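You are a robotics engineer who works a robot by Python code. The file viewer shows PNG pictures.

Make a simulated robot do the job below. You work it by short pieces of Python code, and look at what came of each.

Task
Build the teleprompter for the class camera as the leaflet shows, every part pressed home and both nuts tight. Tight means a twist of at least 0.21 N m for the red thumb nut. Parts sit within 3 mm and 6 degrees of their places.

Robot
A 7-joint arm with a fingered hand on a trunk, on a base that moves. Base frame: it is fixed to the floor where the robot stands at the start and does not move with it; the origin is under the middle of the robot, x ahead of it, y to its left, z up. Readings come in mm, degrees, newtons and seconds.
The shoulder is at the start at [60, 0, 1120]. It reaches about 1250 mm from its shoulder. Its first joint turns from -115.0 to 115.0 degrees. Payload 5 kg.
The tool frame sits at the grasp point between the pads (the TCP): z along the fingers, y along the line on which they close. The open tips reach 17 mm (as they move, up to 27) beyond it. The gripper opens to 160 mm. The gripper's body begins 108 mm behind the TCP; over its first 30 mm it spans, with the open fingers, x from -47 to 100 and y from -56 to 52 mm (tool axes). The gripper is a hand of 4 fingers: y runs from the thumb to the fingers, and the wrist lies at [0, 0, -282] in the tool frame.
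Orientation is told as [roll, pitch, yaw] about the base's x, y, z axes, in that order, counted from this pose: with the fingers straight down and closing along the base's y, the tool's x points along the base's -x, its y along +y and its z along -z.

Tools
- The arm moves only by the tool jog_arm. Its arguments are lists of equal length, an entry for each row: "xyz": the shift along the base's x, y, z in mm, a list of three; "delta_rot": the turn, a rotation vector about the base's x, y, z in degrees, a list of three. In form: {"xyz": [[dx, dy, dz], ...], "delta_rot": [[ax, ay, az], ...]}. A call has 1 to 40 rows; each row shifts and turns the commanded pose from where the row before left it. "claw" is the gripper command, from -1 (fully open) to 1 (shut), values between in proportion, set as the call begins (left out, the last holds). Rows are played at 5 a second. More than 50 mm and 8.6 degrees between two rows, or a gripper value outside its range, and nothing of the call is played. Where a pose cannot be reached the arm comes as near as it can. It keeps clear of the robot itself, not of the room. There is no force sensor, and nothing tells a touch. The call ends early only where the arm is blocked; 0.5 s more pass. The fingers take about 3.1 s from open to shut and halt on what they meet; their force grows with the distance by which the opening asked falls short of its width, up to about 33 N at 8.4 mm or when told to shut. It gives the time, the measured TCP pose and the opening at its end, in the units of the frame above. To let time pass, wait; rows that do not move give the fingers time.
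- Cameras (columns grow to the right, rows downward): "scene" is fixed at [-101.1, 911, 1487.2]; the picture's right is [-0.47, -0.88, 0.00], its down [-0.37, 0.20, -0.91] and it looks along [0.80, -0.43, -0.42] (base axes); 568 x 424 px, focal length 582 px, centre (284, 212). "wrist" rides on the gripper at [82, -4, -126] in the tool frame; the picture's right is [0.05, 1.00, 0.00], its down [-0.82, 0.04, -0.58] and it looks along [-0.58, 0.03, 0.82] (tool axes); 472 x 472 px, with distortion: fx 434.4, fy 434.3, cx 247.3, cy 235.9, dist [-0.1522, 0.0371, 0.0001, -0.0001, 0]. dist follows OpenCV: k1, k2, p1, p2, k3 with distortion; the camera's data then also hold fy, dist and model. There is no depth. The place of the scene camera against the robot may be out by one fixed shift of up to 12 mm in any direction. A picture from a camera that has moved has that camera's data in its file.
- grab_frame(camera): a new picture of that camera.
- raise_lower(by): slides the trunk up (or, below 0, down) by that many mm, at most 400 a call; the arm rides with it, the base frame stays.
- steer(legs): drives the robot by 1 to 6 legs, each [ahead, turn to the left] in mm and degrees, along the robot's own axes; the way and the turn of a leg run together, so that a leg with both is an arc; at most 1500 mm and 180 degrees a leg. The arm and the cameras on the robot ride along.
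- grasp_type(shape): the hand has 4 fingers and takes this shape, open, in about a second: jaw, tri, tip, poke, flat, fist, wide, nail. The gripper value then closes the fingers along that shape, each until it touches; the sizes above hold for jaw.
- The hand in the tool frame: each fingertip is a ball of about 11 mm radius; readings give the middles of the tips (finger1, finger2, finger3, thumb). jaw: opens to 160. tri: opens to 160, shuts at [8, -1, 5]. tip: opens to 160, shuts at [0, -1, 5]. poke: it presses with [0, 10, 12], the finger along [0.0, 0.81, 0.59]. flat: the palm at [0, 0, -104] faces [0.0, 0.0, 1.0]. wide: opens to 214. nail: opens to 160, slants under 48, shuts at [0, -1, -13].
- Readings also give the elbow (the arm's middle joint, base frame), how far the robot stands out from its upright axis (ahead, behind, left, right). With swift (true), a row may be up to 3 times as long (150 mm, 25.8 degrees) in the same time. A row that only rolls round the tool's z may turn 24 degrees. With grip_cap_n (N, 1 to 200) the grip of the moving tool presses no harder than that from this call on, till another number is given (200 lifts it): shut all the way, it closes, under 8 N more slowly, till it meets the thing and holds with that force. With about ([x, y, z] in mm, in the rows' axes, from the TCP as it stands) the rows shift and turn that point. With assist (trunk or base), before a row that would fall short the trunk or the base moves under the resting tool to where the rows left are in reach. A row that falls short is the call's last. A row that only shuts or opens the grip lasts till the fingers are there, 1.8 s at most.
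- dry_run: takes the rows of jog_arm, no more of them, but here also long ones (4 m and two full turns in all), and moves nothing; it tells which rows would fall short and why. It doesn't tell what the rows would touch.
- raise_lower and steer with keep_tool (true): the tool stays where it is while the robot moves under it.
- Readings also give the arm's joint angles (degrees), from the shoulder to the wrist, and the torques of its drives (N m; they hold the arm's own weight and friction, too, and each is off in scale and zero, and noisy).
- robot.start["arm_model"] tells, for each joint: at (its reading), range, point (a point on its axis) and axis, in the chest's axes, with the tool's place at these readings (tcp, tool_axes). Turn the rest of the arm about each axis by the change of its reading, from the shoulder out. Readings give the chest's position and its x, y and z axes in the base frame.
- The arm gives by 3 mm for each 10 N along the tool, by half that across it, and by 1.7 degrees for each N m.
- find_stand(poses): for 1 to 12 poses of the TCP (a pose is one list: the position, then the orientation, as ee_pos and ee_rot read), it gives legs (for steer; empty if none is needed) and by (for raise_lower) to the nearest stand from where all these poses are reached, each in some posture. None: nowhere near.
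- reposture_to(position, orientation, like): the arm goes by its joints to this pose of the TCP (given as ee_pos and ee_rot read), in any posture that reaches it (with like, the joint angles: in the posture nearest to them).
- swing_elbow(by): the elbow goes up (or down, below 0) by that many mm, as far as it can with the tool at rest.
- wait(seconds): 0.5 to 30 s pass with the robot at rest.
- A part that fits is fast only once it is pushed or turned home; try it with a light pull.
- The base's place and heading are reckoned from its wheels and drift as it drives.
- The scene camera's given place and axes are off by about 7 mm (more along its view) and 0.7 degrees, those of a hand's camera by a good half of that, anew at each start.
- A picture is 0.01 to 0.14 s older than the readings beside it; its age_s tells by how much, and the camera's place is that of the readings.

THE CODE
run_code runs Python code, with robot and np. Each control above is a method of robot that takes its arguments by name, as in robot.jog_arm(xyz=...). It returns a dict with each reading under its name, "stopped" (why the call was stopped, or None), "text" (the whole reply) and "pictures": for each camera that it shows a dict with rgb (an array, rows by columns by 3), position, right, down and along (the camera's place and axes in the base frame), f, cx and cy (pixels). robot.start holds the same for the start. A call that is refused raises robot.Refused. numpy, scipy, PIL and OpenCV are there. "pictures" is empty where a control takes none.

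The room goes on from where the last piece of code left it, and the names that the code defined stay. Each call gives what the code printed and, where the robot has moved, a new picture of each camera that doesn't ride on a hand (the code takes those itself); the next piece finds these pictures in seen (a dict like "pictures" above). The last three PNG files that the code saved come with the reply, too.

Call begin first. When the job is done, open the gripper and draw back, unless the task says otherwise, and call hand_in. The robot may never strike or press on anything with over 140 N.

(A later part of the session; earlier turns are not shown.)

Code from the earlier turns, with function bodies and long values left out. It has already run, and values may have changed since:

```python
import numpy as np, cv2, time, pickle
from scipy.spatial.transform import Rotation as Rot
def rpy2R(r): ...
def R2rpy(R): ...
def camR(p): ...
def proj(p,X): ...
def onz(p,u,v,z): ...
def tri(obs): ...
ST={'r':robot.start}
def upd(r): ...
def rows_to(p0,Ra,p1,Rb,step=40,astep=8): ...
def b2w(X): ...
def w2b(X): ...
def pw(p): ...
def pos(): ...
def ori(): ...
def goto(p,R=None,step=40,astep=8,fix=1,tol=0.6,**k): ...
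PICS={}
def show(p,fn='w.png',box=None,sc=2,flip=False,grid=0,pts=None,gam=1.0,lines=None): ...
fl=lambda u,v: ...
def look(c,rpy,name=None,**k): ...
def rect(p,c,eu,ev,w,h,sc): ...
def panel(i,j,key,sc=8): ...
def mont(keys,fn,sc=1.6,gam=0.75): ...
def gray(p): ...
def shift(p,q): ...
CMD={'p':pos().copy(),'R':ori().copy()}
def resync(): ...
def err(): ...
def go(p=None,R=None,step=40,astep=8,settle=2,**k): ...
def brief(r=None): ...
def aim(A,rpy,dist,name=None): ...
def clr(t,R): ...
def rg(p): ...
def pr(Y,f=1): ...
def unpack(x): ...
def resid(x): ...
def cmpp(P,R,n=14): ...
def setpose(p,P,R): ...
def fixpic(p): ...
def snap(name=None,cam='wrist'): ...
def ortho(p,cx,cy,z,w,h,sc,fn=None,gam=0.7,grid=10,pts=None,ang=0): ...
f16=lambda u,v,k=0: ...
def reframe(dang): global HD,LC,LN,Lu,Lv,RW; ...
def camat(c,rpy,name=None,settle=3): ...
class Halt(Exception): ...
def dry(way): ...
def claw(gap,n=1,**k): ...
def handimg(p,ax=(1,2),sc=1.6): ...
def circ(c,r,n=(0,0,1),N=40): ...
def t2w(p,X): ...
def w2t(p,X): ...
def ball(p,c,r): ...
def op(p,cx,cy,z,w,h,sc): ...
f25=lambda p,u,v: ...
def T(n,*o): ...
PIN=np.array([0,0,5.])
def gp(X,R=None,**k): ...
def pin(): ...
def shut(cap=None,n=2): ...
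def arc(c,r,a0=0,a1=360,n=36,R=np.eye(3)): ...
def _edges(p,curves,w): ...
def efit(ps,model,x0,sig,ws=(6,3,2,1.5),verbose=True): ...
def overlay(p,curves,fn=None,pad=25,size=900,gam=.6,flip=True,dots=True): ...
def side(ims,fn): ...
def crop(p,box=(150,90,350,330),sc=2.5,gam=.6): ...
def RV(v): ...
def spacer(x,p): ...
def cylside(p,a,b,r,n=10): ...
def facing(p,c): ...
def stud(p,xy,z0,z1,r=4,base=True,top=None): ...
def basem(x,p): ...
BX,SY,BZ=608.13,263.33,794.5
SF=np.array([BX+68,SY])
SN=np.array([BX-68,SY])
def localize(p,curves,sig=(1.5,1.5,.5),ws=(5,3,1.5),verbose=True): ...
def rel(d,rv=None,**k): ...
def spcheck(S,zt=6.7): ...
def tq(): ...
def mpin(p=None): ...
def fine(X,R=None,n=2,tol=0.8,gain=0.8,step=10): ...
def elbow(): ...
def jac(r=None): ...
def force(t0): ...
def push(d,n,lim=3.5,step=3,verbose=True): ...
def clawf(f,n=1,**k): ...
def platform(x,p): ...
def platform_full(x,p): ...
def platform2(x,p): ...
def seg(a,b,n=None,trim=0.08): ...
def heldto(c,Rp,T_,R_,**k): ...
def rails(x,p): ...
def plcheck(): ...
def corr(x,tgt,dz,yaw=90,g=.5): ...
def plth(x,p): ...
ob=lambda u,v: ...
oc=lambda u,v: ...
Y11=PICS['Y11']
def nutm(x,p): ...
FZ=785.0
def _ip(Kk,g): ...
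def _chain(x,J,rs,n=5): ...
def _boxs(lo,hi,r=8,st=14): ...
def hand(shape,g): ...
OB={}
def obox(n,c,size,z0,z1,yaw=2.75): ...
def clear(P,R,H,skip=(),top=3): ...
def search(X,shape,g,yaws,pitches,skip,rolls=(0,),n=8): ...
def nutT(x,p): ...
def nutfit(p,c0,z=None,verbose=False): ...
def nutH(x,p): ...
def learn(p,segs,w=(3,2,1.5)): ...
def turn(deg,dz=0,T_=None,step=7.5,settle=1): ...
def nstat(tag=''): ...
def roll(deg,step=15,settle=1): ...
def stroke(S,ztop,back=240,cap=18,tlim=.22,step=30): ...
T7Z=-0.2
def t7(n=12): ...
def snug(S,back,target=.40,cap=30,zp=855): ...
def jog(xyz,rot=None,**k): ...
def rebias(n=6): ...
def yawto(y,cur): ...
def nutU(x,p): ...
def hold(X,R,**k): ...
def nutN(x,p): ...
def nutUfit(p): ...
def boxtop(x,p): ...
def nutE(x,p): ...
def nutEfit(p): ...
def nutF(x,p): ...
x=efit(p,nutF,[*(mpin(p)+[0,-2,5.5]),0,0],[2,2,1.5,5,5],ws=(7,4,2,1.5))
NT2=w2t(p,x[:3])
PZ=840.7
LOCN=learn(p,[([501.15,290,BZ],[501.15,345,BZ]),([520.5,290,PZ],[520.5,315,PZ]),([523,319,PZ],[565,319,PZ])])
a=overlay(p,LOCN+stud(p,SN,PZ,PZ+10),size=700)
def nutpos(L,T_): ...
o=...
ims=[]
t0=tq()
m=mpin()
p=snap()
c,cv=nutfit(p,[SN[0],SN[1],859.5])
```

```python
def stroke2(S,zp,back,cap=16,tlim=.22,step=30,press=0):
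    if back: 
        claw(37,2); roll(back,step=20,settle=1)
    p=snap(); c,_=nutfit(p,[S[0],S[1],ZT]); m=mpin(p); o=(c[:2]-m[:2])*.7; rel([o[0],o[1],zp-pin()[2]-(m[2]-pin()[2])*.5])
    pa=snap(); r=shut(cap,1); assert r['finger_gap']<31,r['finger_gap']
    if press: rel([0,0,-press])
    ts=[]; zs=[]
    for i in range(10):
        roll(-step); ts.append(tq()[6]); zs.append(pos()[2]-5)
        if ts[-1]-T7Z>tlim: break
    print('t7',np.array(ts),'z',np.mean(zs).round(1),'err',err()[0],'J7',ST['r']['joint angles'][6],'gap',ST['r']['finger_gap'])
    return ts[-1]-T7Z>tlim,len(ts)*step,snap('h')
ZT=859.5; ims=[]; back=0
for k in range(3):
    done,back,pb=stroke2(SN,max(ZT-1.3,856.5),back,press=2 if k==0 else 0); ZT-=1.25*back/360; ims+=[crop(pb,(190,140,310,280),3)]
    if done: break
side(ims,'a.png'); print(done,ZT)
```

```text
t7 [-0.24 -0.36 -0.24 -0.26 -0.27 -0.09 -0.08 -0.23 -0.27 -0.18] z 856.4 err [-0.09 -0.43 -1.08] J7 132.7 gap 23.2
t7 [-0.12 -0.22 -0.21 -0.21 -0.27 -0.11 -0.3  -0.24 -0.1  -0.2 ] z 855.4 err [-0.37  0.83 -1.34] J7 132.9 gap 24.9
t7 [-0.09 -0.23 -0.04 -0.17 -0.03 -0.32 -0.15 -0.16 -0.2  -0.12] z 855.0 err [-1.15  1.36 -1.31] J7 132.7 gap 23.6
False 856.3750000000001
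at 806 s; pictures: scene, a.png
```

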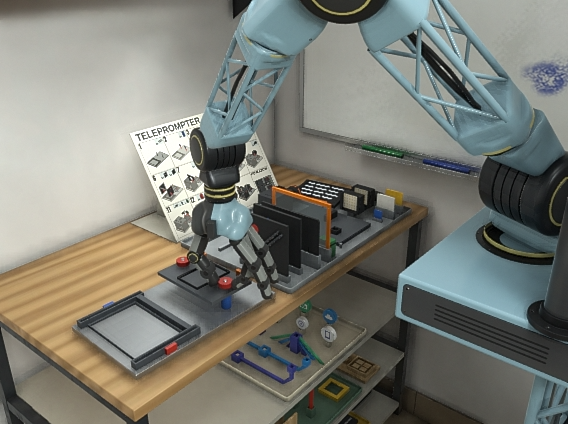

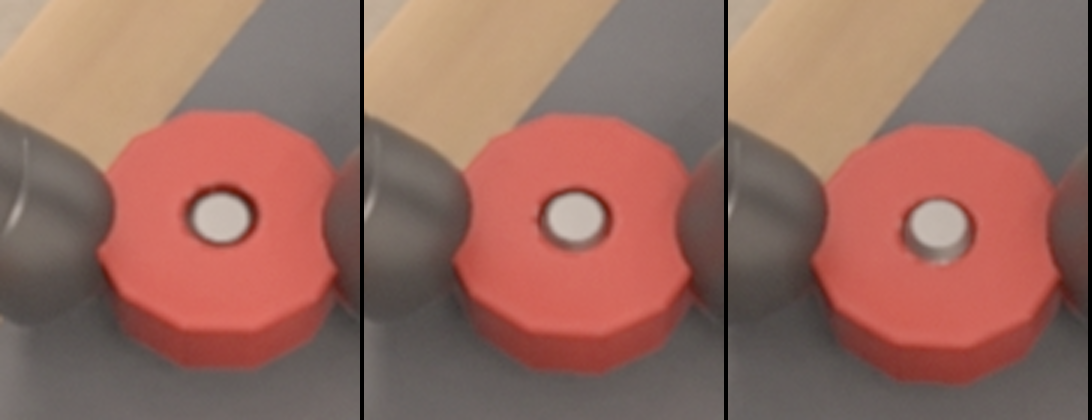

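```python
ims=[]
for k in range(3):
    done,back,pb=stroke2(SN,857.2,back); ZT-=1.25*back/360; ims+=[crop(pb,(190,140,310,280),3)]
    if done: break
side(ims,'a.png'); print(done,ZT,back,R2rpy(CMD['R']),t7(8),ST['r']['fingertips'])
```

```text
t7 [-0.26 -0.14 -0.31 -0.03 -0.11 -0.13 -0.16 -0.26 -0.08 -0.1 ] z 855.3 err [-0.    1.65 -1.93] J7 132.1 gap 22.5
t7 [-0.24 -0.26 -0.19 -0.24 -0.21 -0.35 -0.06 -0.05 -0.1   0.06] z 856.8 err [-1.36  1.44  0.69] J7 132.5 gap 22.7
True 854.2916666666669 300 [ -0.   0. 120.] (np.float64(0.056249999999999994), np.float64(0.038058343369095825)) [[29.7, 95.3, 4.1], [-0.7, 22.6, 6.8], [-30.6, 94.0, 4.7], [-0.4, -22.0, 2.5]]
at 843 s; pictures: scene, a.png
```

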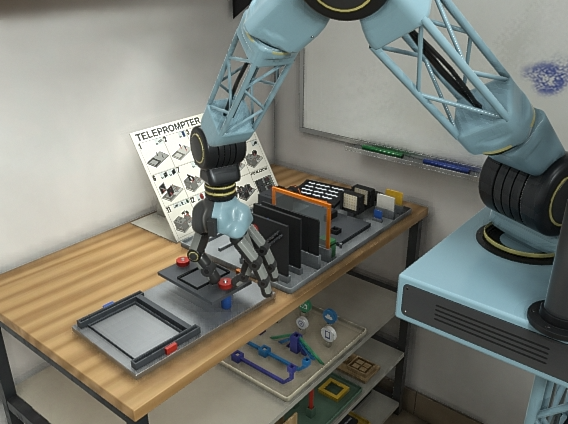

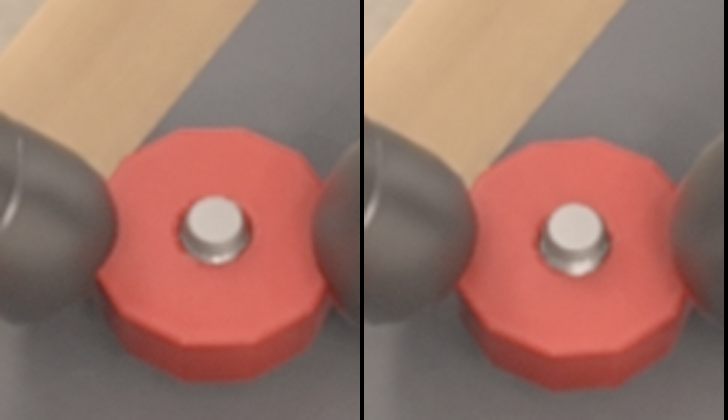

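```python
claw(37,2)
def snug(S,back,target=.40,cap=30,zp=855,n=16):
    roll(back,step=20); p=snap(); c,_=nutfit(p,[S[0],S[1],853.8]); m=mpin(p); rel([(c[0]-m[0])*.7,(c[1]-m[1])*.7,zp-m[2]]); z0=t7(8)[0]; print(mpin(),z0); pa=snap(); r=shut(cap,2); out=[]
    print('gap',r['finger_gap']); assert r['finger_gap']<30
    for i in range(n):
        roll(-3,settle=0); v=t7(4)[0]-z0; out.append(v)
        if v>target: break
    print('twist',np.array(out),'final',t7(8)[0]-z0,'gap',ST['r']['finger_gap'],err()); pb=snap(); claw(36,2); claw(36); pc=snap()
    print('free',t7(6)[0]-z0,R2rpy(CMD['R']))
    return [crop(q,(170,120,330,300),2.8) for q in(pa,pb,pc)]
side(snug(SN,82,n=20),'a.png')
```

```text
[540.   263.61 854.91] -0.21
gap 26.0
twist [ 0.01 -0.05  0.07  0.06  0.16  0.22  0.35  0.31  0.35  0.36  0.36  0.41] final 0.40875 gap 25.7 (array([-0.13,  1.23,  0.13]), array([-0.1 ,  0.44,  1.  ]))
free 0.006666666666666626 [ -0.   0. 166.]
at 881 s; pictures: scene, a.png
```

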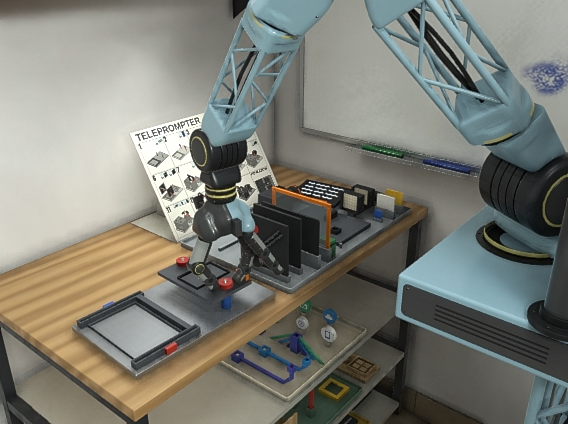

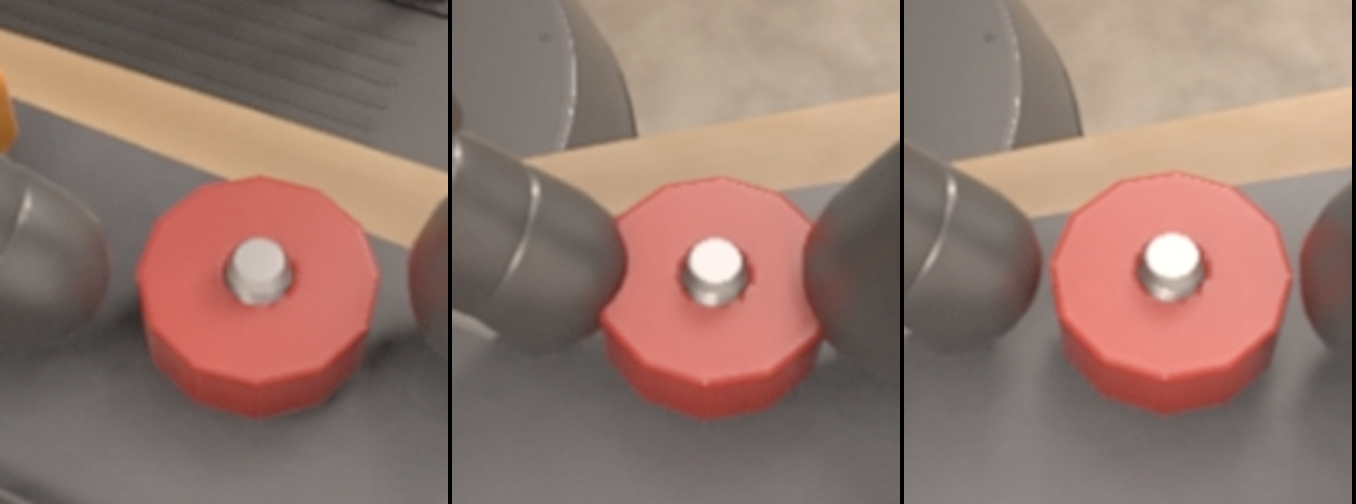

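```python
rel([0,0,80],step=15); roll(194,step=20); print(R2rpy(CMD['R']))
obox('plat',(BX,264),(176,110),832,846,0); obox('nutF',SF,(30,30),841,857,0); obox('nutN',SN,(30,30),841,857,0); OB.pop('nutB')
ortho(PICS['Y9'],760,-345,810,200,220,5,'a.png',gam=.6)
show(PICS['K11'],'b.png',flip=True,sc=2.5,gam=.6)
```

```text
[-0.  0. -0.]
at 885 s; pictures: scene, a.png, b.png
```

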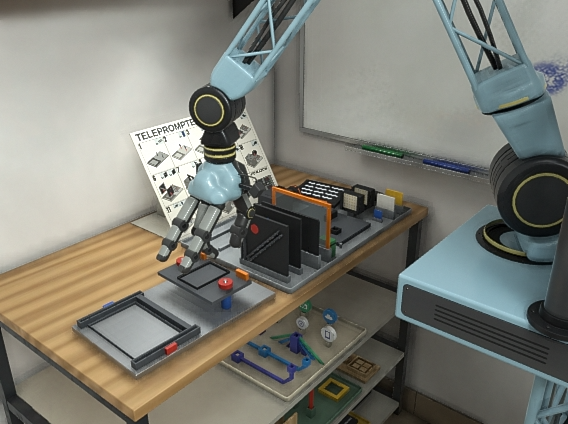

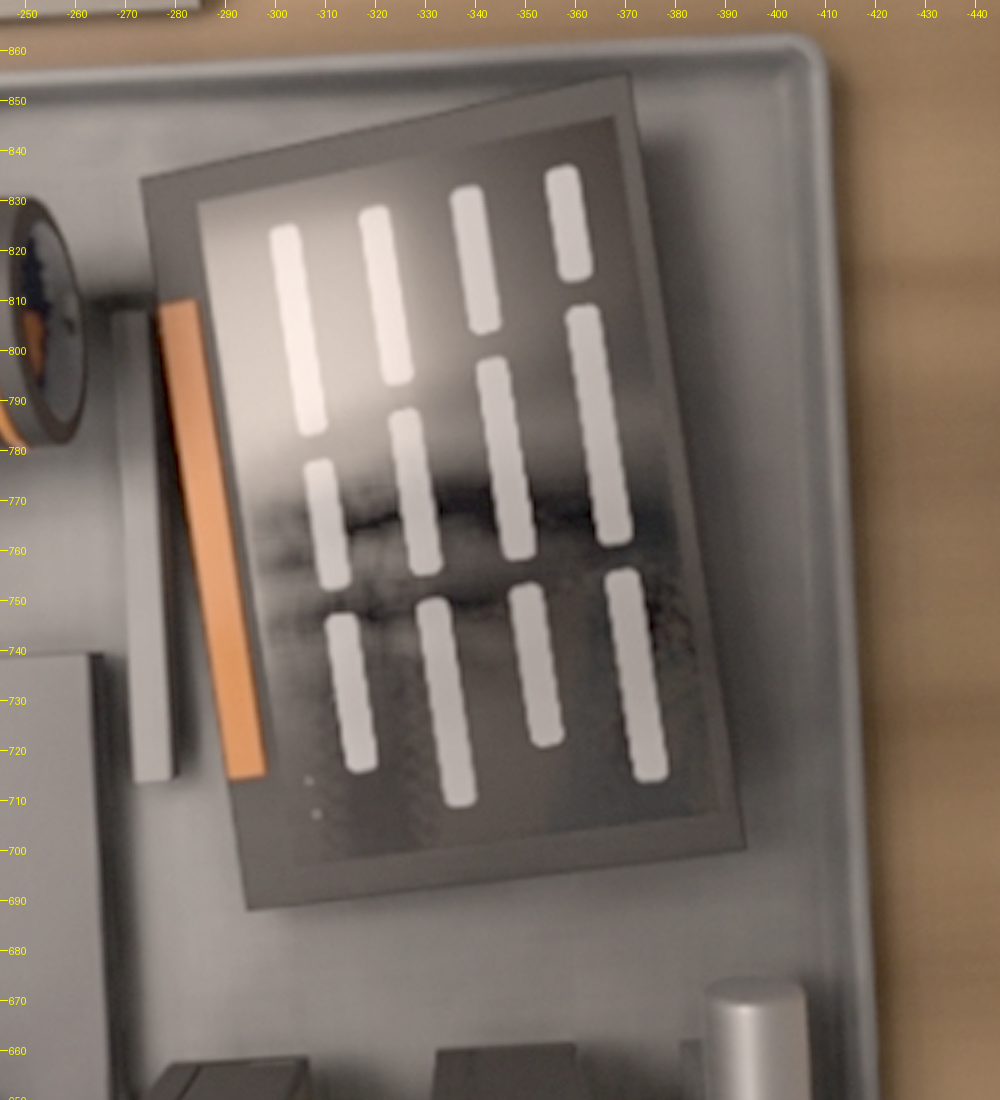

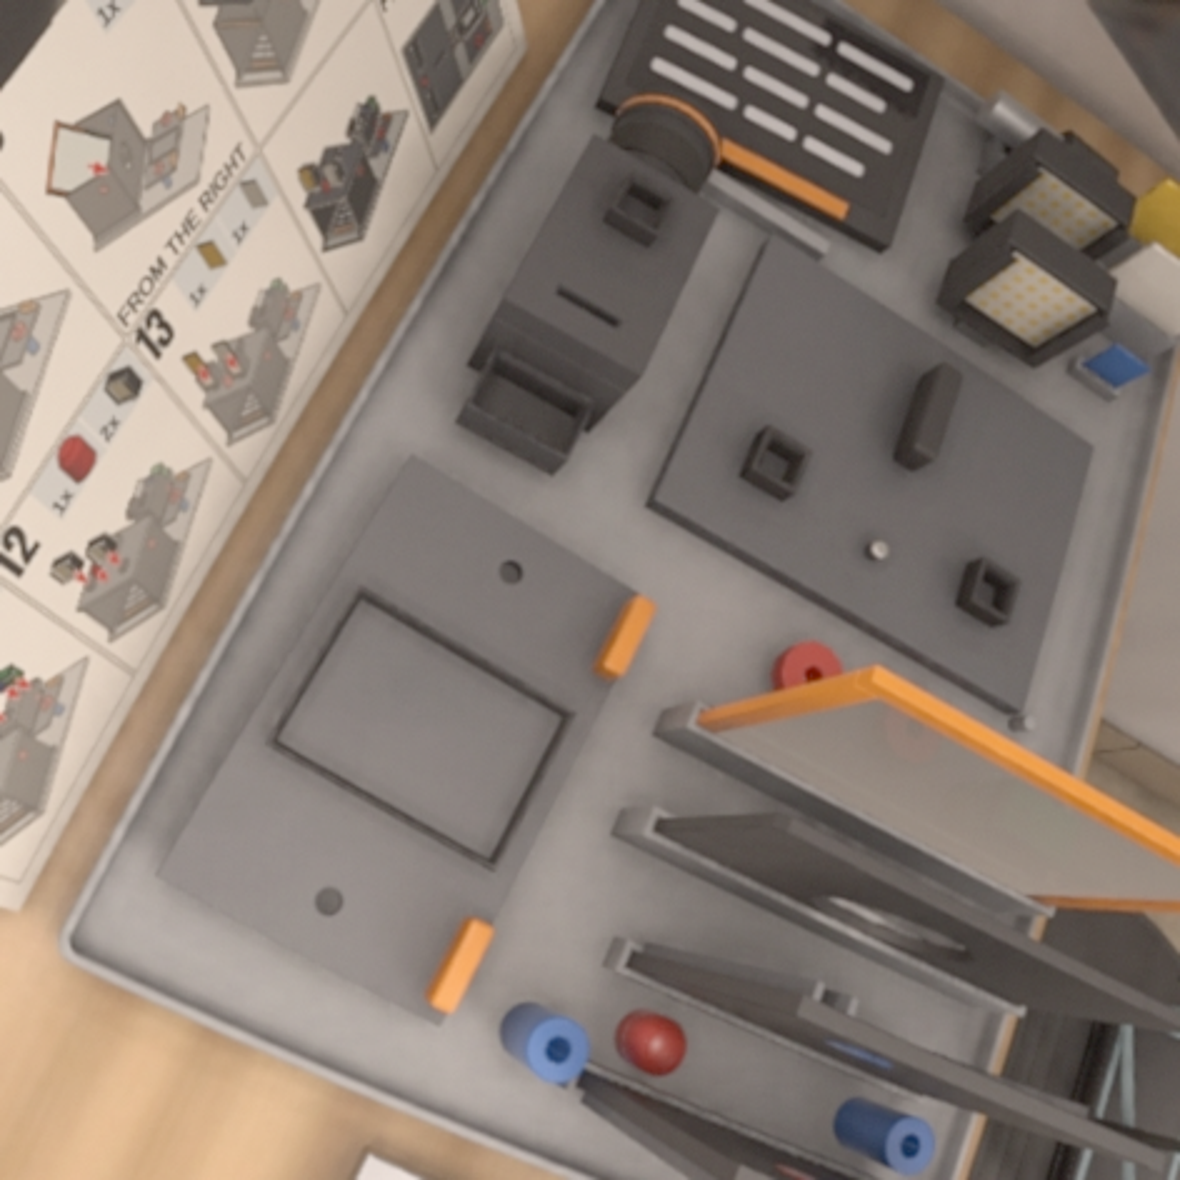

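```python
o9=op(PICS['Y9'],760,-345,810,200,220,5); TT=PICS['T-330']; Y10=PICS['Y10']; K11=PICS['K11']
a=T('far left',o9(140,178),f25(TT,548,148),f25(Y10,476,205))
b=T('far right',o9(629,71),f25(TT,843,108),f25(Y10,703,163))
c=T('near right',o9(746,848),f25(TT,898,549),f25(Y10,785,373))
d=T('near left',o9(246,909),f25(TT,574,579),f25(K11,886,243))
ex=(a+b-c-d)/2; ey=(a+d-b-c)/2; print(np.linalg.norm(ex),np.linalg.norm(ey)); ex/=np.linalg.norm(ex); ez=np.cross(ex,ey); ez/=np.linalg.norm(ez); ey=np.cross(ez,ex)
TR0=np.c_[ex,ey,ez]; TC0=(a+b+c+d)/4; print(TC0,Rot.from_matrix(TR0).as_euler('xyz',degrees=True))
def tabm(x,p):
    R=RV(x[3:6])@TR0; W=lambda a,b,z=0:x[:3]+R@np.array([a*x[6]/2,b*x[7]/2,z])
    return [seg(W(-1,-1),W(1,-1),24),seg(W(1,-1),W(1,1),20),seg(W(1,1),W(-1,1),24),seg(W(-1,1),W(-1,-1),20)]
xt=efit([PICS['Y9'],TT,PICS['Y8'],Y10],tabm,[*TC0,0,0,0,154,102],[2,2,2,1,1,1,2,2],ws=(3,2,1.5))
TR1=RV(xt[3:6])@TR0; print(Rot.from_matrix(TR1).as_euler('xyz',degrees=True))
T('bar near end',o9(152,779),f25(TT,521,497),f25(Y11,910,450))
T('lens ring',f25(TT,473,282),f25(Y10,413,262))
side([overlay(q,tabm(xt,q),size=600) for q in(TT,Y10)],'a.png')
mont(['Y9','Y8'],'b.png')
```

```text
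far left [ 838.74 -269.59  794.96] [0.81 1.17 0.55]
far right [ 854.42 -370.64  810.82] [0.95 1.22 0.41]
near right [ 700.85 -392.79  814.16] [0.59 0.31 0.49]
near left [ 686.06 -292.59  796.97] [0.69 1.05 1.5 ]
154.80758666159076 103.10277955391985
[ 770.02 -331.4   804.23] [-9.23  0.99  8.39]
fit [ 769.87 -331.19  804.75   -0.09   -0.34    0.08  156.54  103.14] med|res| 0.34 px, n 278/352
[-9.36  0.67  8.46]
bar near end [ 712.26 -271.37  791.19] [0.41 1.28 0.89]
lens ring [ 782.31 -249.77  801.  ] [0.41 0.41]
at 885 s; pictures: a.png, b.png
```

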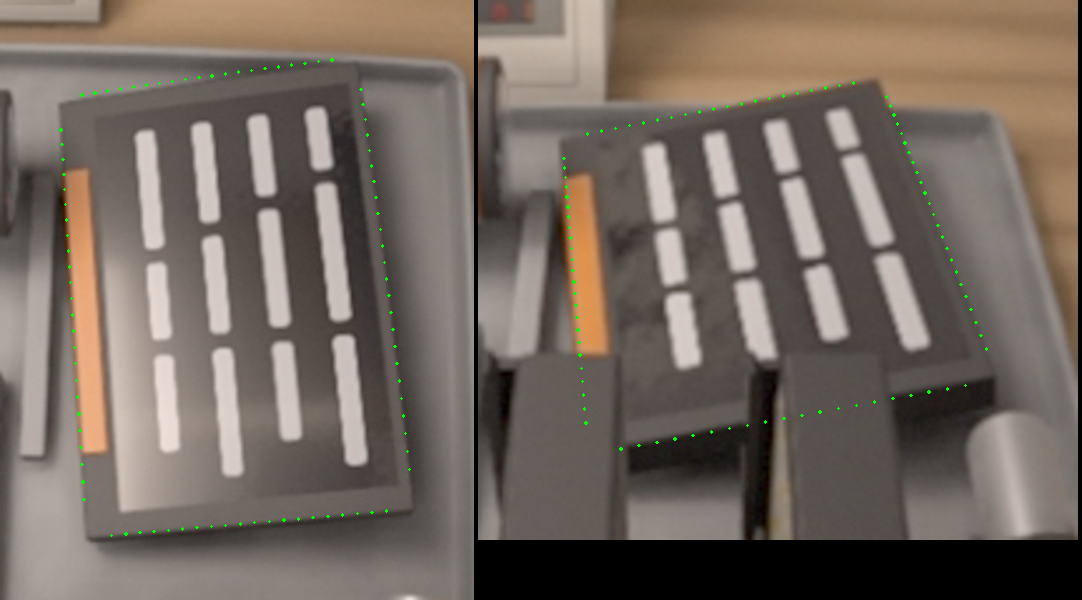

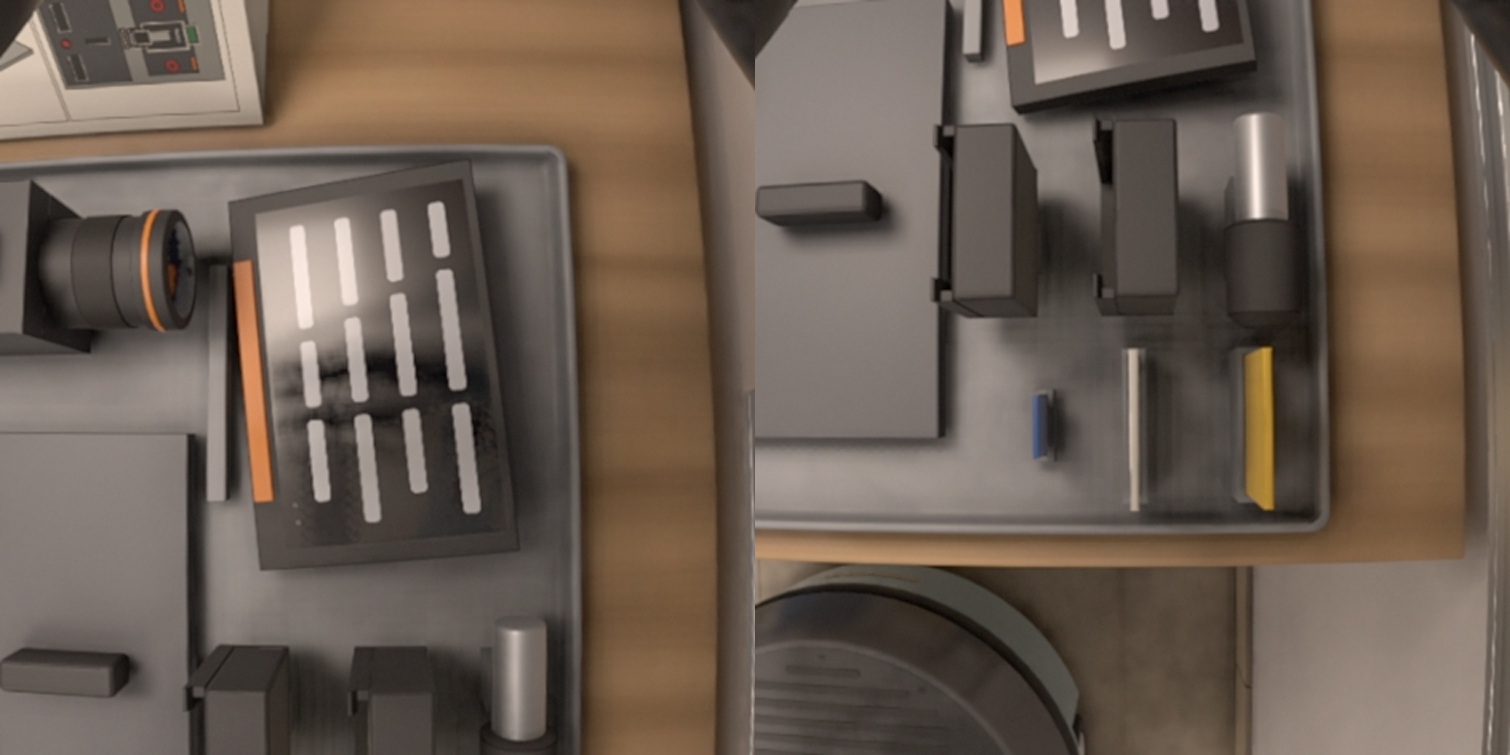

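```python
TC1=xt[:3].copy()
obox('rimF',(866,-330),(4,200),FZ,790.5); obox('bar',(761,-269.5),(98,7),FZ,794)
obox('L1',(627,-295),(66,30),FZ,852); obox('L2',(630,-349),(66,30),FZ,852); obox('mic',(632,-392),(80,26),FZ,826)
RT=TR1@rpy2R([0,0,-90]); GT_=TC1+TR1@np.array([0,-17,-2.3]); print(R2rpy(RT),GT_)
print(clear(GT_-RT@PIN,RT,hand('wide',166),(),5))
def recess(x,p):
    cx,cy,lx,ly=x; W=lambda a,b:np.array([cx+a*lx/2,cy+b*ly/2,BZ])
    return [seg(W(-1,-1),W(1,-1),24),seg(W(1,-1),W(1,1),20),seg(W(1,1),W(-1,1),24),seg(W(-1,1),W(-1,-1),20)]
xrec=efit([PICS['B3'],PICS['T420']],recess,[608.5,439.6,157.3,104.7],[1,1,1,1],ws=(2,1.5))
gp([600,200,1010],[0,0,0]); upd(robot.grasp_type(shape='wide')); clawf(1-2*168/214,3); clawf(1-2*168/214); print(ST['r']['fingertips'])
gp([700,-100,1010],[0,0,-60]); gp([765,-320,960],RT); gp(GT_-RT[:,2]*45,RT,step=20); brief(); print(elbow(),ST['r']['joint angles'])
p=snap('g'); print(mpin(p)-pin()); show(p,'a.png',flip=True,gam=.6,lines=[proj(p,c) for c in tabm(xt,p)])
```

```text
[ -0.68  -9.36 -81.43] [ 772.4  -348.15  805.25]
[(np.float64(-0.7), 'rimF', 'f1'), (np.float64(1.7), 'L2', 'thumb'), (np.float64(4.3), 'mic', 'thumb'), (np.float64(6.6), 'table', 'f1'), (np.float64(7.5), 'floor', 'f1')]
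fit [608.46 439.44 157.01 104.73] med|res| 0.31 px, n 176/176
[[29.6, 93.1, 3.4], [1.1, 93.6, 4.8], [-30.3, 96.0, 4.2], [-0.2, -96.7, 1.7]]
t 895.5 pos [ 771.6  -338.73  851.7 ] rpy [ -0.7  -9.5 -81.3] gap 166.7 err [-0.17  1.3  -2.88] [-0.14  0.    0.12] 
[ 467.07  -62.17 1399.  ] [9.0, 51.8, -25.5, 84.2, 16.5, 43.6, -42.6]
[-0.27  0.24 -2.3 ]
at 896 s; pictures: scene, a.png
```

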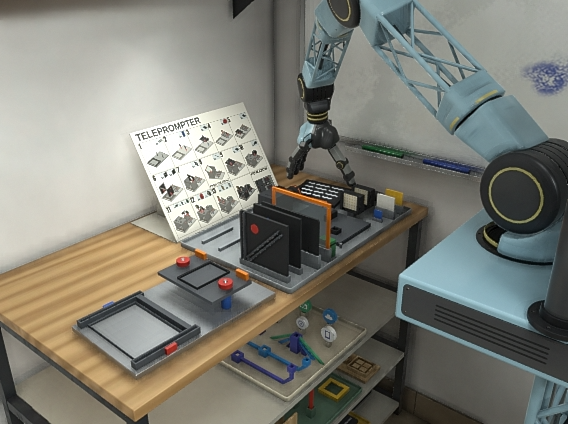

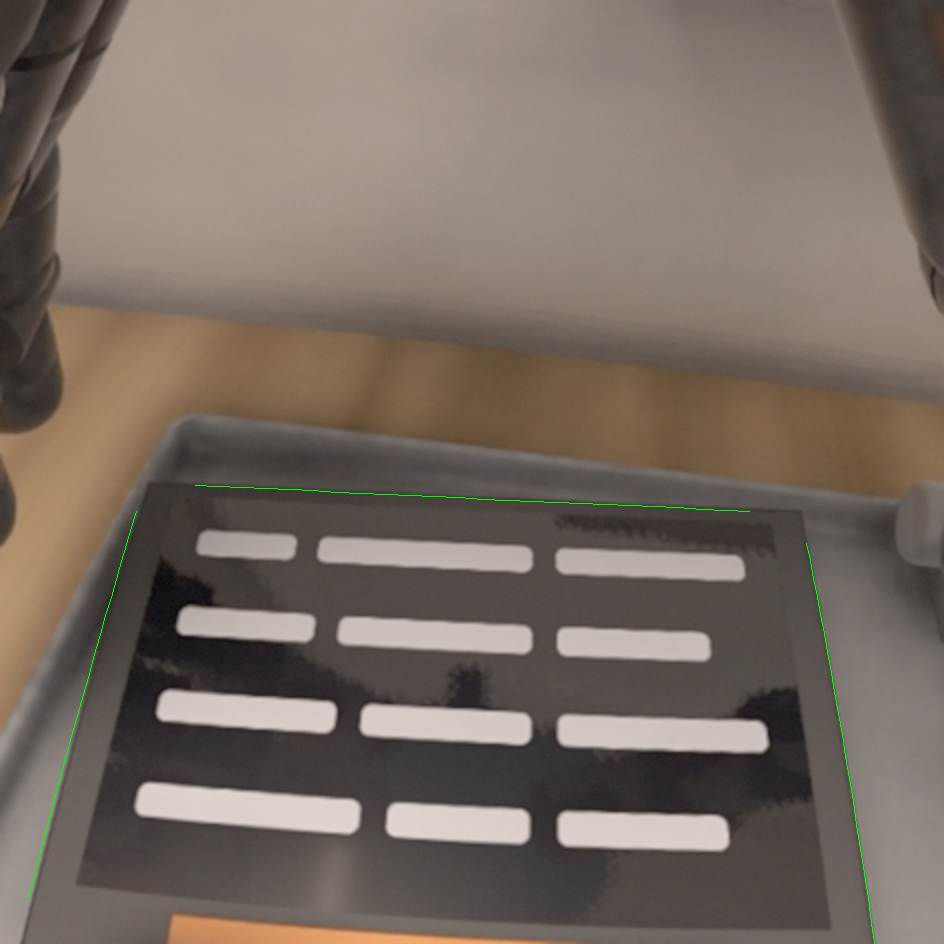

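```python
xt2=efit(p,lambda x,p:[tabm(np.r_[x,xt[6:]],p)[i] for i in(0,1,3)],xt[:6],[1,1,.5,.3,.3,.3],ws=(3,2,1.5))
pT=p; m=mpin(p); d=GT_+(xt2[:3]-xt[:3])-m; print(d)
rel(d*0.6,step=8); d=GT_-mpin(); print(d); hit=push(d/4,4,2.5); print(GT_-mpin())
r=shut(22,3); brief(); print(r['fingertips']); t0=tq(); p1=snap()
rel(-RT[:,2]*22,step=5); print(force(t0)); brief(); p2=snap()
side([crop(q,(0,0,472,472),1.5) for q in(p1,p2)],'a.png')
```

```text
fit [ 769.72 -332.    804.45   -0.33   -0.14    0.  ] med|res| 0.07 px, n 63/64
[  0.69  -8.37 -42.41]
[ -0.27  -3.5  -16.25]
cmd [ 772.18 -346.73  820.14] err [-1.35  0.91 -2.57] F [ 0.9 -0.2 -0.2]
cmd [ 772.11 -347.61  816.08] err [ 0.13  1.29 -3.21] F [ 0.4 -0.2  0.1]
cmd [ 772.04 -348.48  812.02] err [ 0.44  1.66 -0.95] F [ 0.2 -0.4  0.7]
cmd [ 771.98 -349.36  807.96] err [-0.26  2.16  0.51] F [ 1.4 -0.1  3.3]
[ 1.   -0.19 -2.58]
t 903.0 pos [ 772.14 -346.23  813.7 ] rpy [  0.1  -9.4 -81.4] gap 158.1 err [0.22 2.31 0.81] [ 0.08 -0.76  0.15] 
[[30.0, 93.6, 3.9], [-0.2, 88.0, 5.6], [-30.8, 87.0, 6.5], [0.5, -92.4, 4.0]]
[-2.7   1.29 -3.34 -0.29  0.12  0.12]
t 904.9 pos [ 771.14 -345.46  834.1 ] rpy [ -0.8  -9.5 -81.4] gap 152.0 err [-0.5  -0.49 -0.5 ] [-0.15  0.1   0.01]
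at 905 s; pictures: scene, a.png
```

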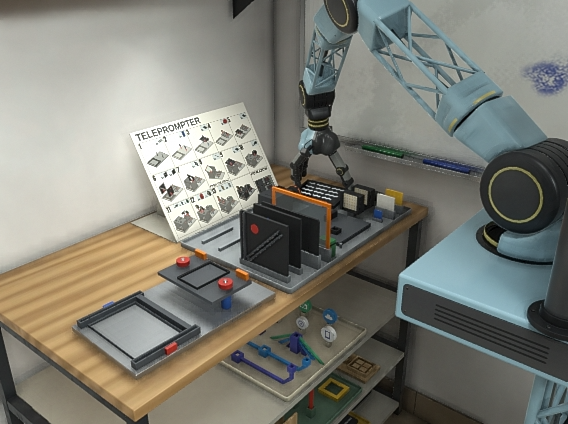

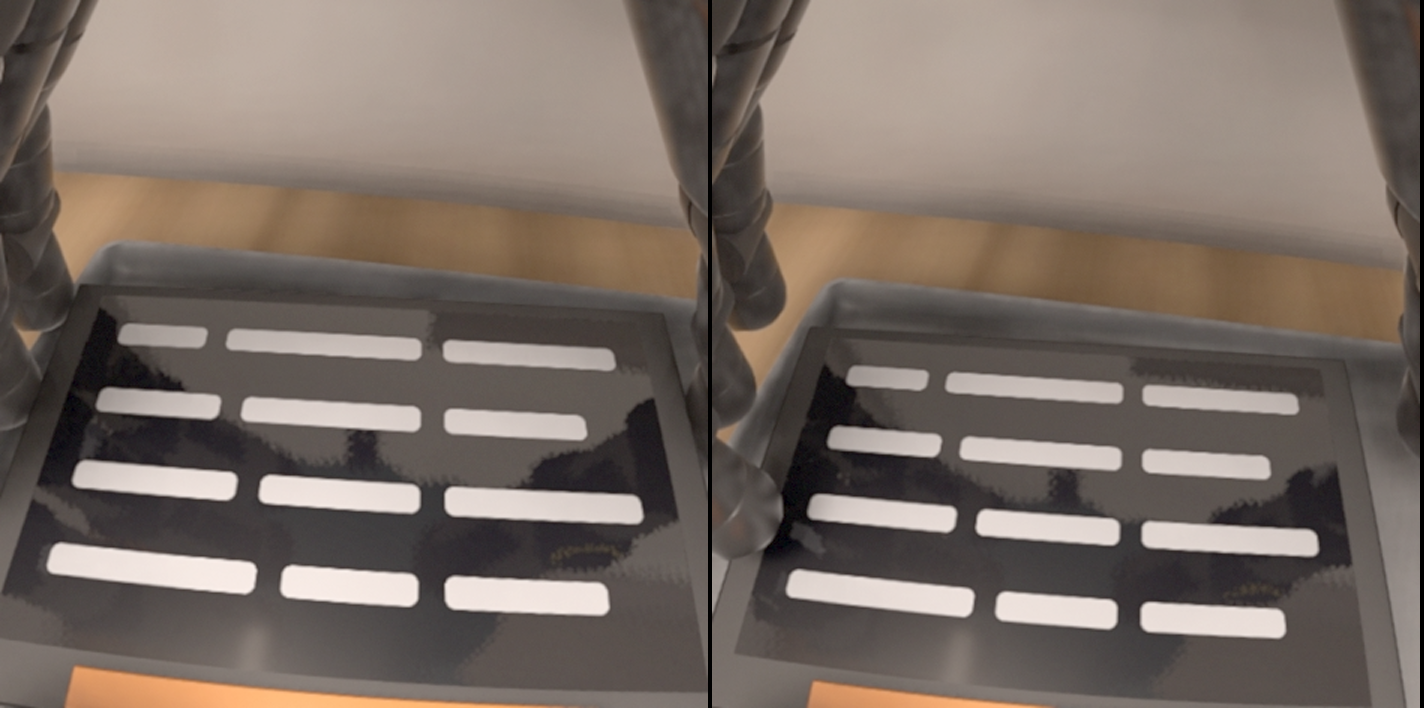

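```python
clawf(1-2*168/214,3); rel(-RT[:,2]*20,step=10); p=snap()
xt2=efit(p,lambda x,p:[tabm(np.r_[x,xt[6:]],p)[i] for i in(0,1,3)],xt2,[2,2,.5,.5,.3,1],ws=(5,3,2,1.5))
print('f1 at contact',np.array([771.4,-347.96,807.8])+RT@(np.array([30,93.3,3.5])-PIN))
a=overlay(p,tabm(np.r_[xt2,xt[6:]],p),size=700); 
T('rim corner FR',o9(815,47),f25(TT,945,112),f25(Y10,787,187),(pT,*fl(183,418)))
side([a,crop(Y10,(130,330,300,420),4)],'a.png')
```

```text
fit [ 767.74 -330.71  803.87   -0.35   -0.23   -1.39] med|res| 0.05 px, n 62/64
f1 at contact [ 859.25 -304.72  803.32]
rim corner FR [ 867.3  -411.89  793.89] [0.4  0.46 0.21 0.13]
at 914 s; pictures: scene, a.png
```

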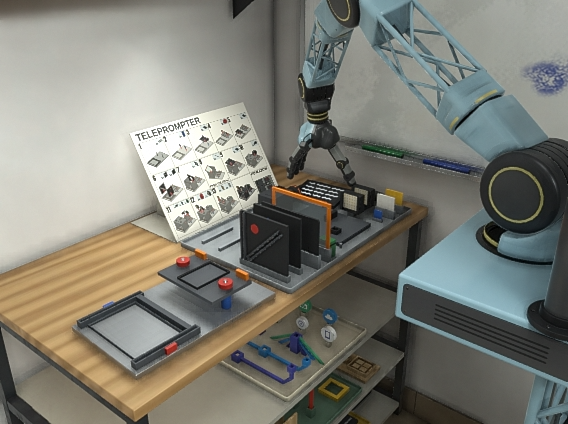

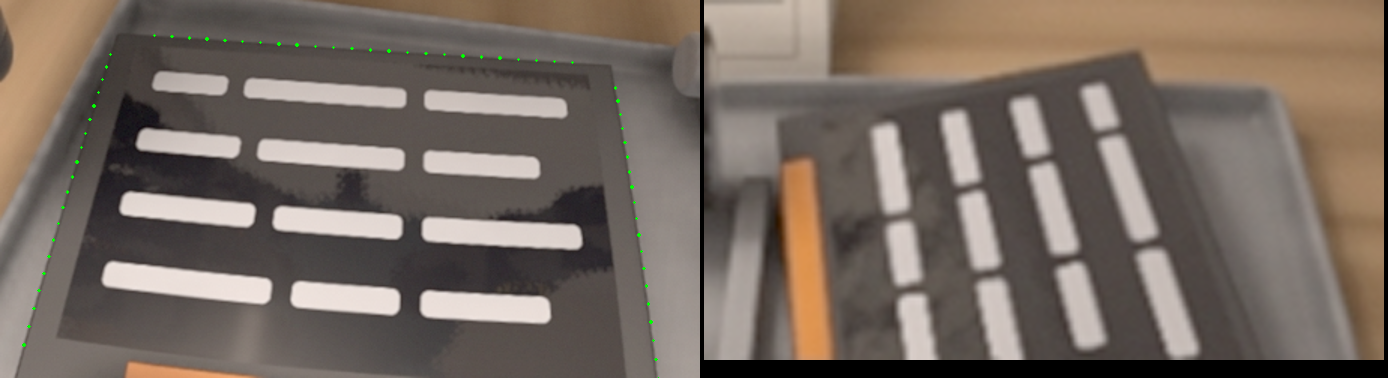

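```python
o8=op(PICS['Y8'],570,-350,830,220,220,5)
T('L2 far right top',o8(604,71),f25(Y10,706,357),f25(TT,810,673))
T('L2 near right top',o8(617,400),f25(Y10,724,504),f25(TT,805,897))
T('L1 far right top',o8(301,85),f25(Y10,517,358),f25(TT,609,666))
T('L1 near right top',o8(315,413),f25(Y10,515,506),f25(TT,602,891))
T('mic far top',o8(762,50),f25(Y10,797,401),f25(TT,905,639))
TC1=xt2[:3].copy(); TR1=RV(xt2[3:6])@TR0
obox('rimF',(865.3,-330),(2,200),FZ,794)
yw=Rot.from_matrix(TR1).as_euler('xyz',degrees=True)[2]
RT=rpy2R([0.8,-3,yw-90]); GT_=TC1+TR1@np.array([0.3,-21,0]); GT_[2]=804.2-0.2; print(GT_,R2rpy(RT))
H=hand('wide',163); print(clear(GT_-RT@PIN,RT,H,(),6))
for n,q in dict(f1=[30,92,5],f2=[0,92,5],f3=[-30,92,5],th=[0,-94,3.2]).items():
    w=GT_+RT@(np.array(q)-PIN); print(n,w,(w-TC1)@TR1)
```

```text
L2 far right top [ 656.76 -359.53  853.01] [0.69 0.5  0.35]
L2 near right top [ 597.08 -362.12  852.29] [0.62 0.66 0.63]
L1 far right top [ 654.23 -304.64  852.24] [0.3  0.85 0.86]
L1 near right top [ 594.38 -307.94  851.63] [0.81 0.15 0.78]
mic far top [ 671.45 -392.46  826.35] [0.54 0.79 0.28]
[ 770.61 -351.21  804.  ] [  0.8  -3.  -83. ]
[(np.float64(0.3), 'rimF', 'f1'), (np.float64(1.1), 'L2', 'thumb'), (np.float64(3.1), 'mic', 'thumb'), (np.float64(7.3), 'floor', 'thumb'), (np.float64(9.3), 'table', 'thumb'), (np.float64(25.3), 'leaf', 'f1')]
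f1 [ 858.26 -310.21  803.71] [92.33  9.    2.69]
f2 [ 861.91 -339.94  805.28] [ 92.31 -20.8   -0.76]
f3 [ 865.56 -369.68  806.85] [ 92.29 -50.6   -4.21]
th [ 677.29 -362.64  804.49] [-93.67 -20.27  -4.14]
at 914 s; pictures: none, as the robot has not moved
```

```python
obox('L1',(624.5,-293),(60,28),FZ,852); obox('L2',(627,-347),(60,28),FZ,852.5)
RT=rpy2R([0.5,-5,yw-90]); GT_=TC1+TR1@np.array([0.3,-18,0]); GT_[2]=805.6
clawf(1-2*164/214,2); clawf(1-2*164/214); print(ST['r']['finger_gap'])
gp(GT_+[0,0,25],RT,step=10); d=GT_+[0,0,12]-mpin(); rel(d,step=6); d=GT_-mpin(); push(d/3,3,2.0); print(GT_-mpin())
t0=tq(); rel(-TR1[:,0]*5.5,step=2); print(force(t0)[:3],mpin())
push([0,0,-1.5],3,1.8); print(mpin()); pa=snap()
r=shut(22,4); brief(); print(r['fingertips']); t0=tq(); p1=snap()
rel([0,0,22],step=4); print(force(t0)); brief(); print(ST['r']['fingertips']); p2=snap()
side([crop(q,(0,0,472,472),1.5) for q in(p1,p2)],'a.png')
```

```text
162.8
cmd [ 770.   -348.92  815.13] err [-0.33  0.72 -1.31] F [ 0.  -0.1  0.3]
cmd [ 770.2  -348.7   811.65] err [-1.4   0.71 -2.13] F [-0.2 -0.2 -0. ]
cmd [ 770.39 -348.49  808.17] err [ 0.47  0.94 -1.45] F [-0.2 -0.6  0.5]
[ 0.33 -0.12 -1.35]
[ 1.28  0.79 -0.6 ] [ 765.35 -348.7   806.35]
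cmd [ 764.93 -349.16  806.75] err [ 0.09  1.01 -1.03] F [-0.3 -0.8  2.9]
cmd [ 764.93 -349.16  805.25] err [-0.11  0.13 -0.13] F [-0.6 -0.1  3.5]
cmd [ 764.93 -349.16  803.75] err [-0.6   1.15  0.17] F [-0.7  0.   5.9]
[ 764.88 -348.83  803.97]
t 925.5 pos [ 765.05 -346.49  809.4 ] rpy [  1.4  -4.9 -83. ] gap 155.1 err [0.21 2.24 0.67] [ 0.21 -0.88  0.08] 
[[29.9, 91.4, 3.5], [1.1, 92.4, 4.8], [-30.4, 92.2, 5.0], [-0.3, -87.9, 4.4]]
[-14.56  -1.27  -0.3   -0.32   0.04   0.17]
t 928.1 pos [ 763.25 -347.98  830.4 ] rpy [  0.7  -5.  -83. ] gap 121.0 err [-1.59  0.75 -0.33] [ 0.02 -0.2   0.02] 
[[29.5, 65.7, 7.7], [-0.6, 67.6, 9.4], [-29.3, 66.4, 7.9], [0.0, -60.7, 5.7]]
at 928 s; pictures: scene, a.png
```

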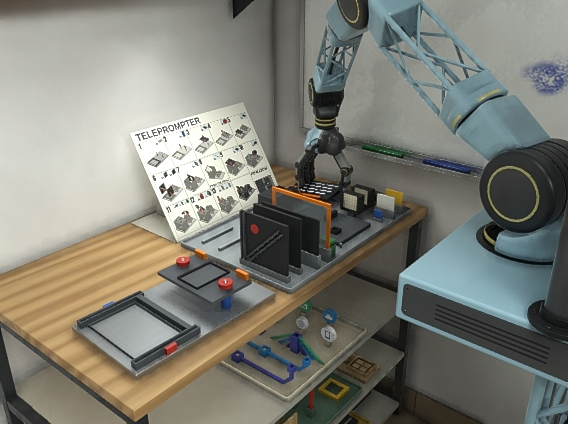

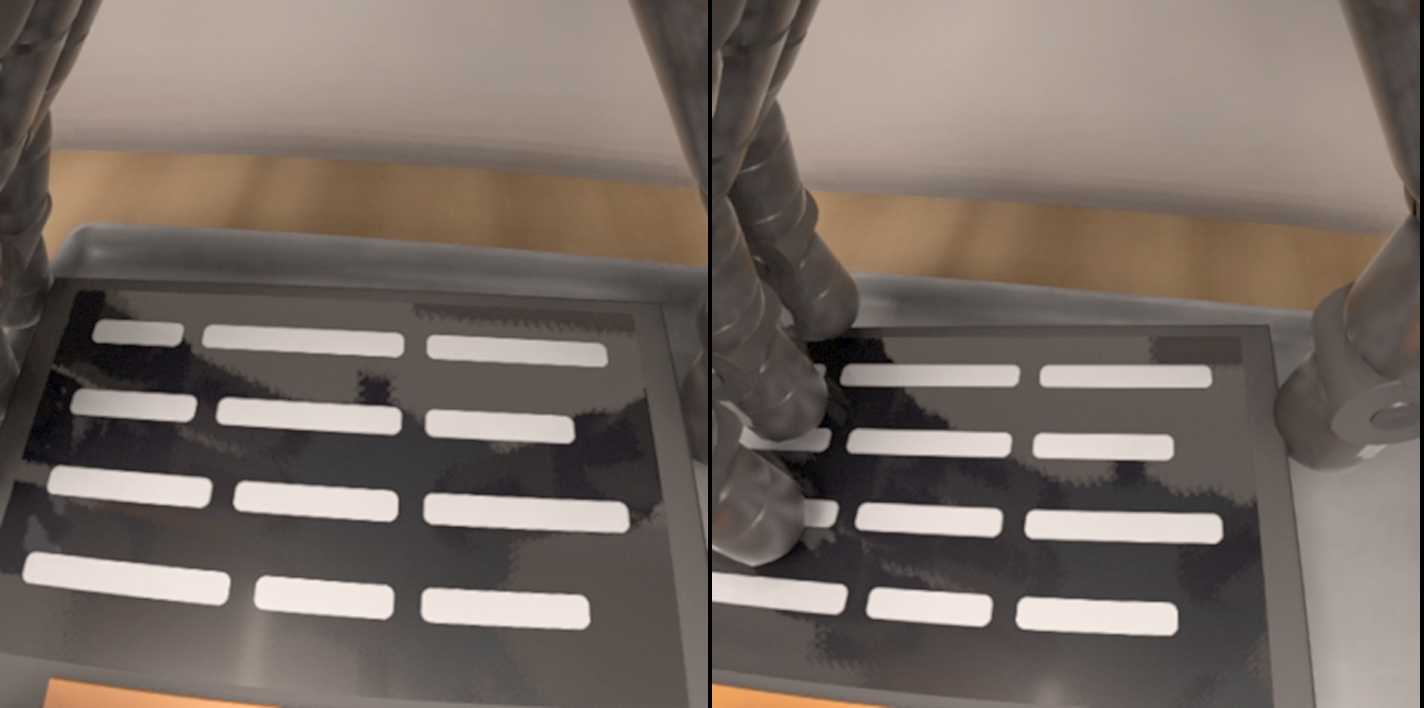

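```python
clawf(1-2*150/214,2); clawf(1-2*150/214); rel([0,0,60],step=15); clawf(-1,2); pa=snap('t1')
pb=camat([780,-310,1060],[0,10,-85],'t2')
pc=camat([620,-320,1030],[0,0,0],'t3')
mont(['t2','t3'],'a.png',gam=.6)
```

```text
at 938 s; pictures: scene, a.png
```

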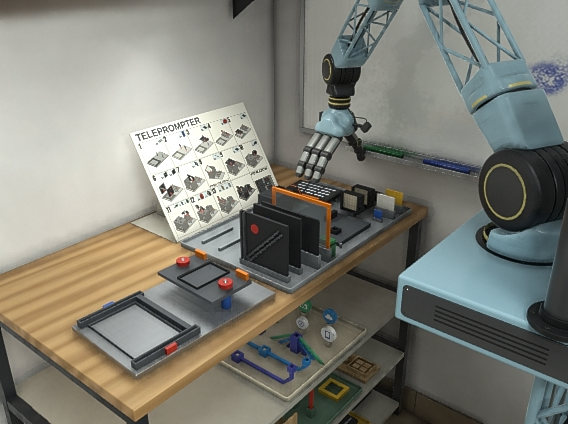

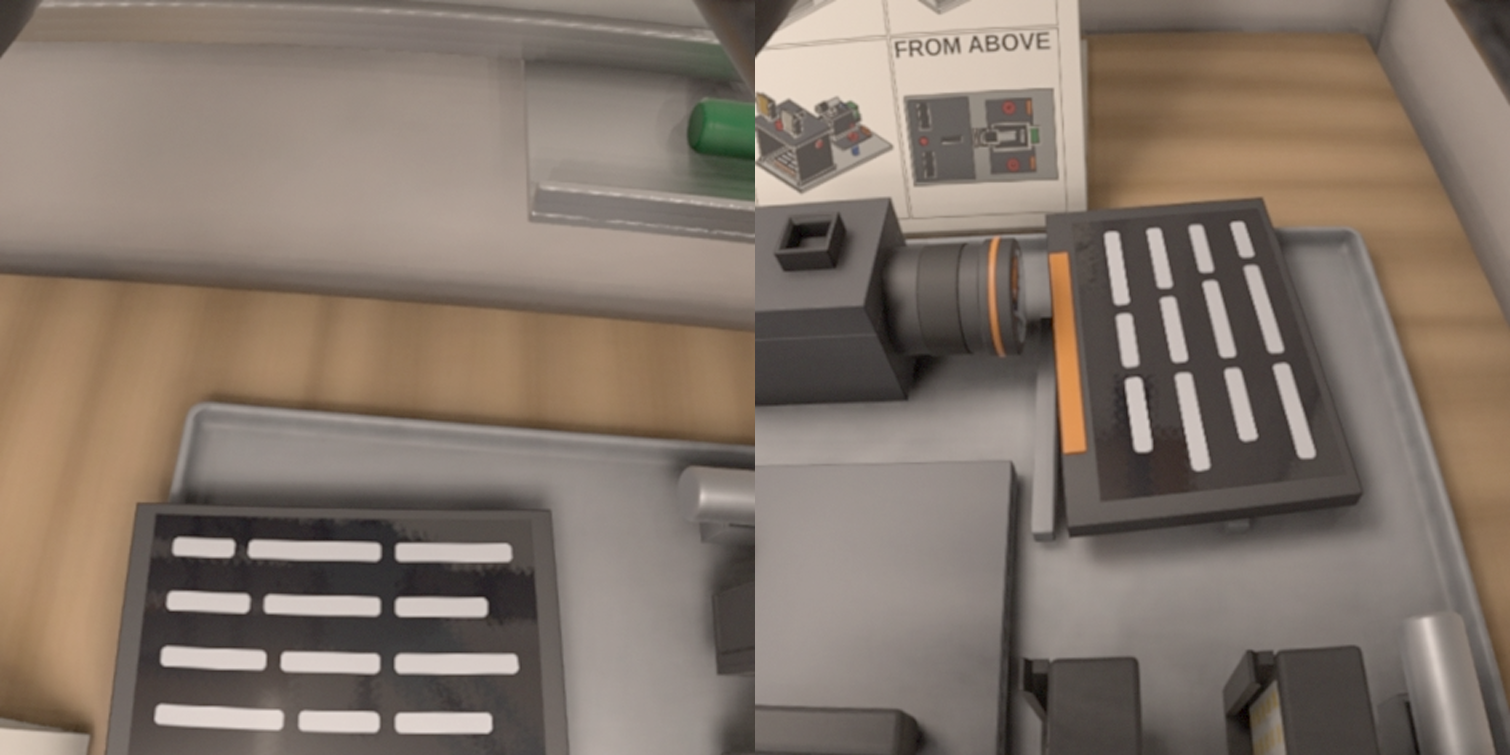

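```python
t2_,t3_=PICS['t2'],PICS['t3']
T('shelf corner',(t2_,*f16(531,216)),f25(Y10,921,24)); T('pen tip',(t2_,*f16(690,130)),f25(Y10,1060,42))
b=T('far right',(t2_,*f16(137,504)),(t3_,*f16(1263,199,1))); c=T('near right',(t2_,*f16(551,510)),(t3_,*f16(1361,492,1)))
a=onz(t3_,*f16(1047,214,1),804); d=onz(t3_,*f16(1070,524,1),803); print(a,d)
TR0=np.eye(3); cen=(a+b+c+d)/4
xt2=efit([t2_,t3_,PICS['t1']],tabm,[*cen,0,0,np.degrees(np.arctan2((b-c)[1],(b-c)[0])),156,103],[3,3,3,2,2,2,.5,.5],ws=(5,3,2,1.5))
side([overlay(q,tabm(xt2,q),size=600) for q in(t2_,t3_)],'a.png')
```

```text
shelf corner [ 755.09 -427.12  917.07] [0.42 0.42]
pen tip [ 714.65 -456.24  928.99] [1.47 1.47]
far right [ 876.83 -365.09  806.03] [0.53 0.53]
near right [ 722.67 -383.93  806.87] [0.14 0.14]
[ 867.67 -262.57  804.  ] [ 711.91 -282.52  803.  ]
fit [ 793.05 -323.74  807.53   -0.3     0.06    7.06  155.98  102.87] med|res| 0.20 px, n 198/264
at 938 s; pictures: a.png
```

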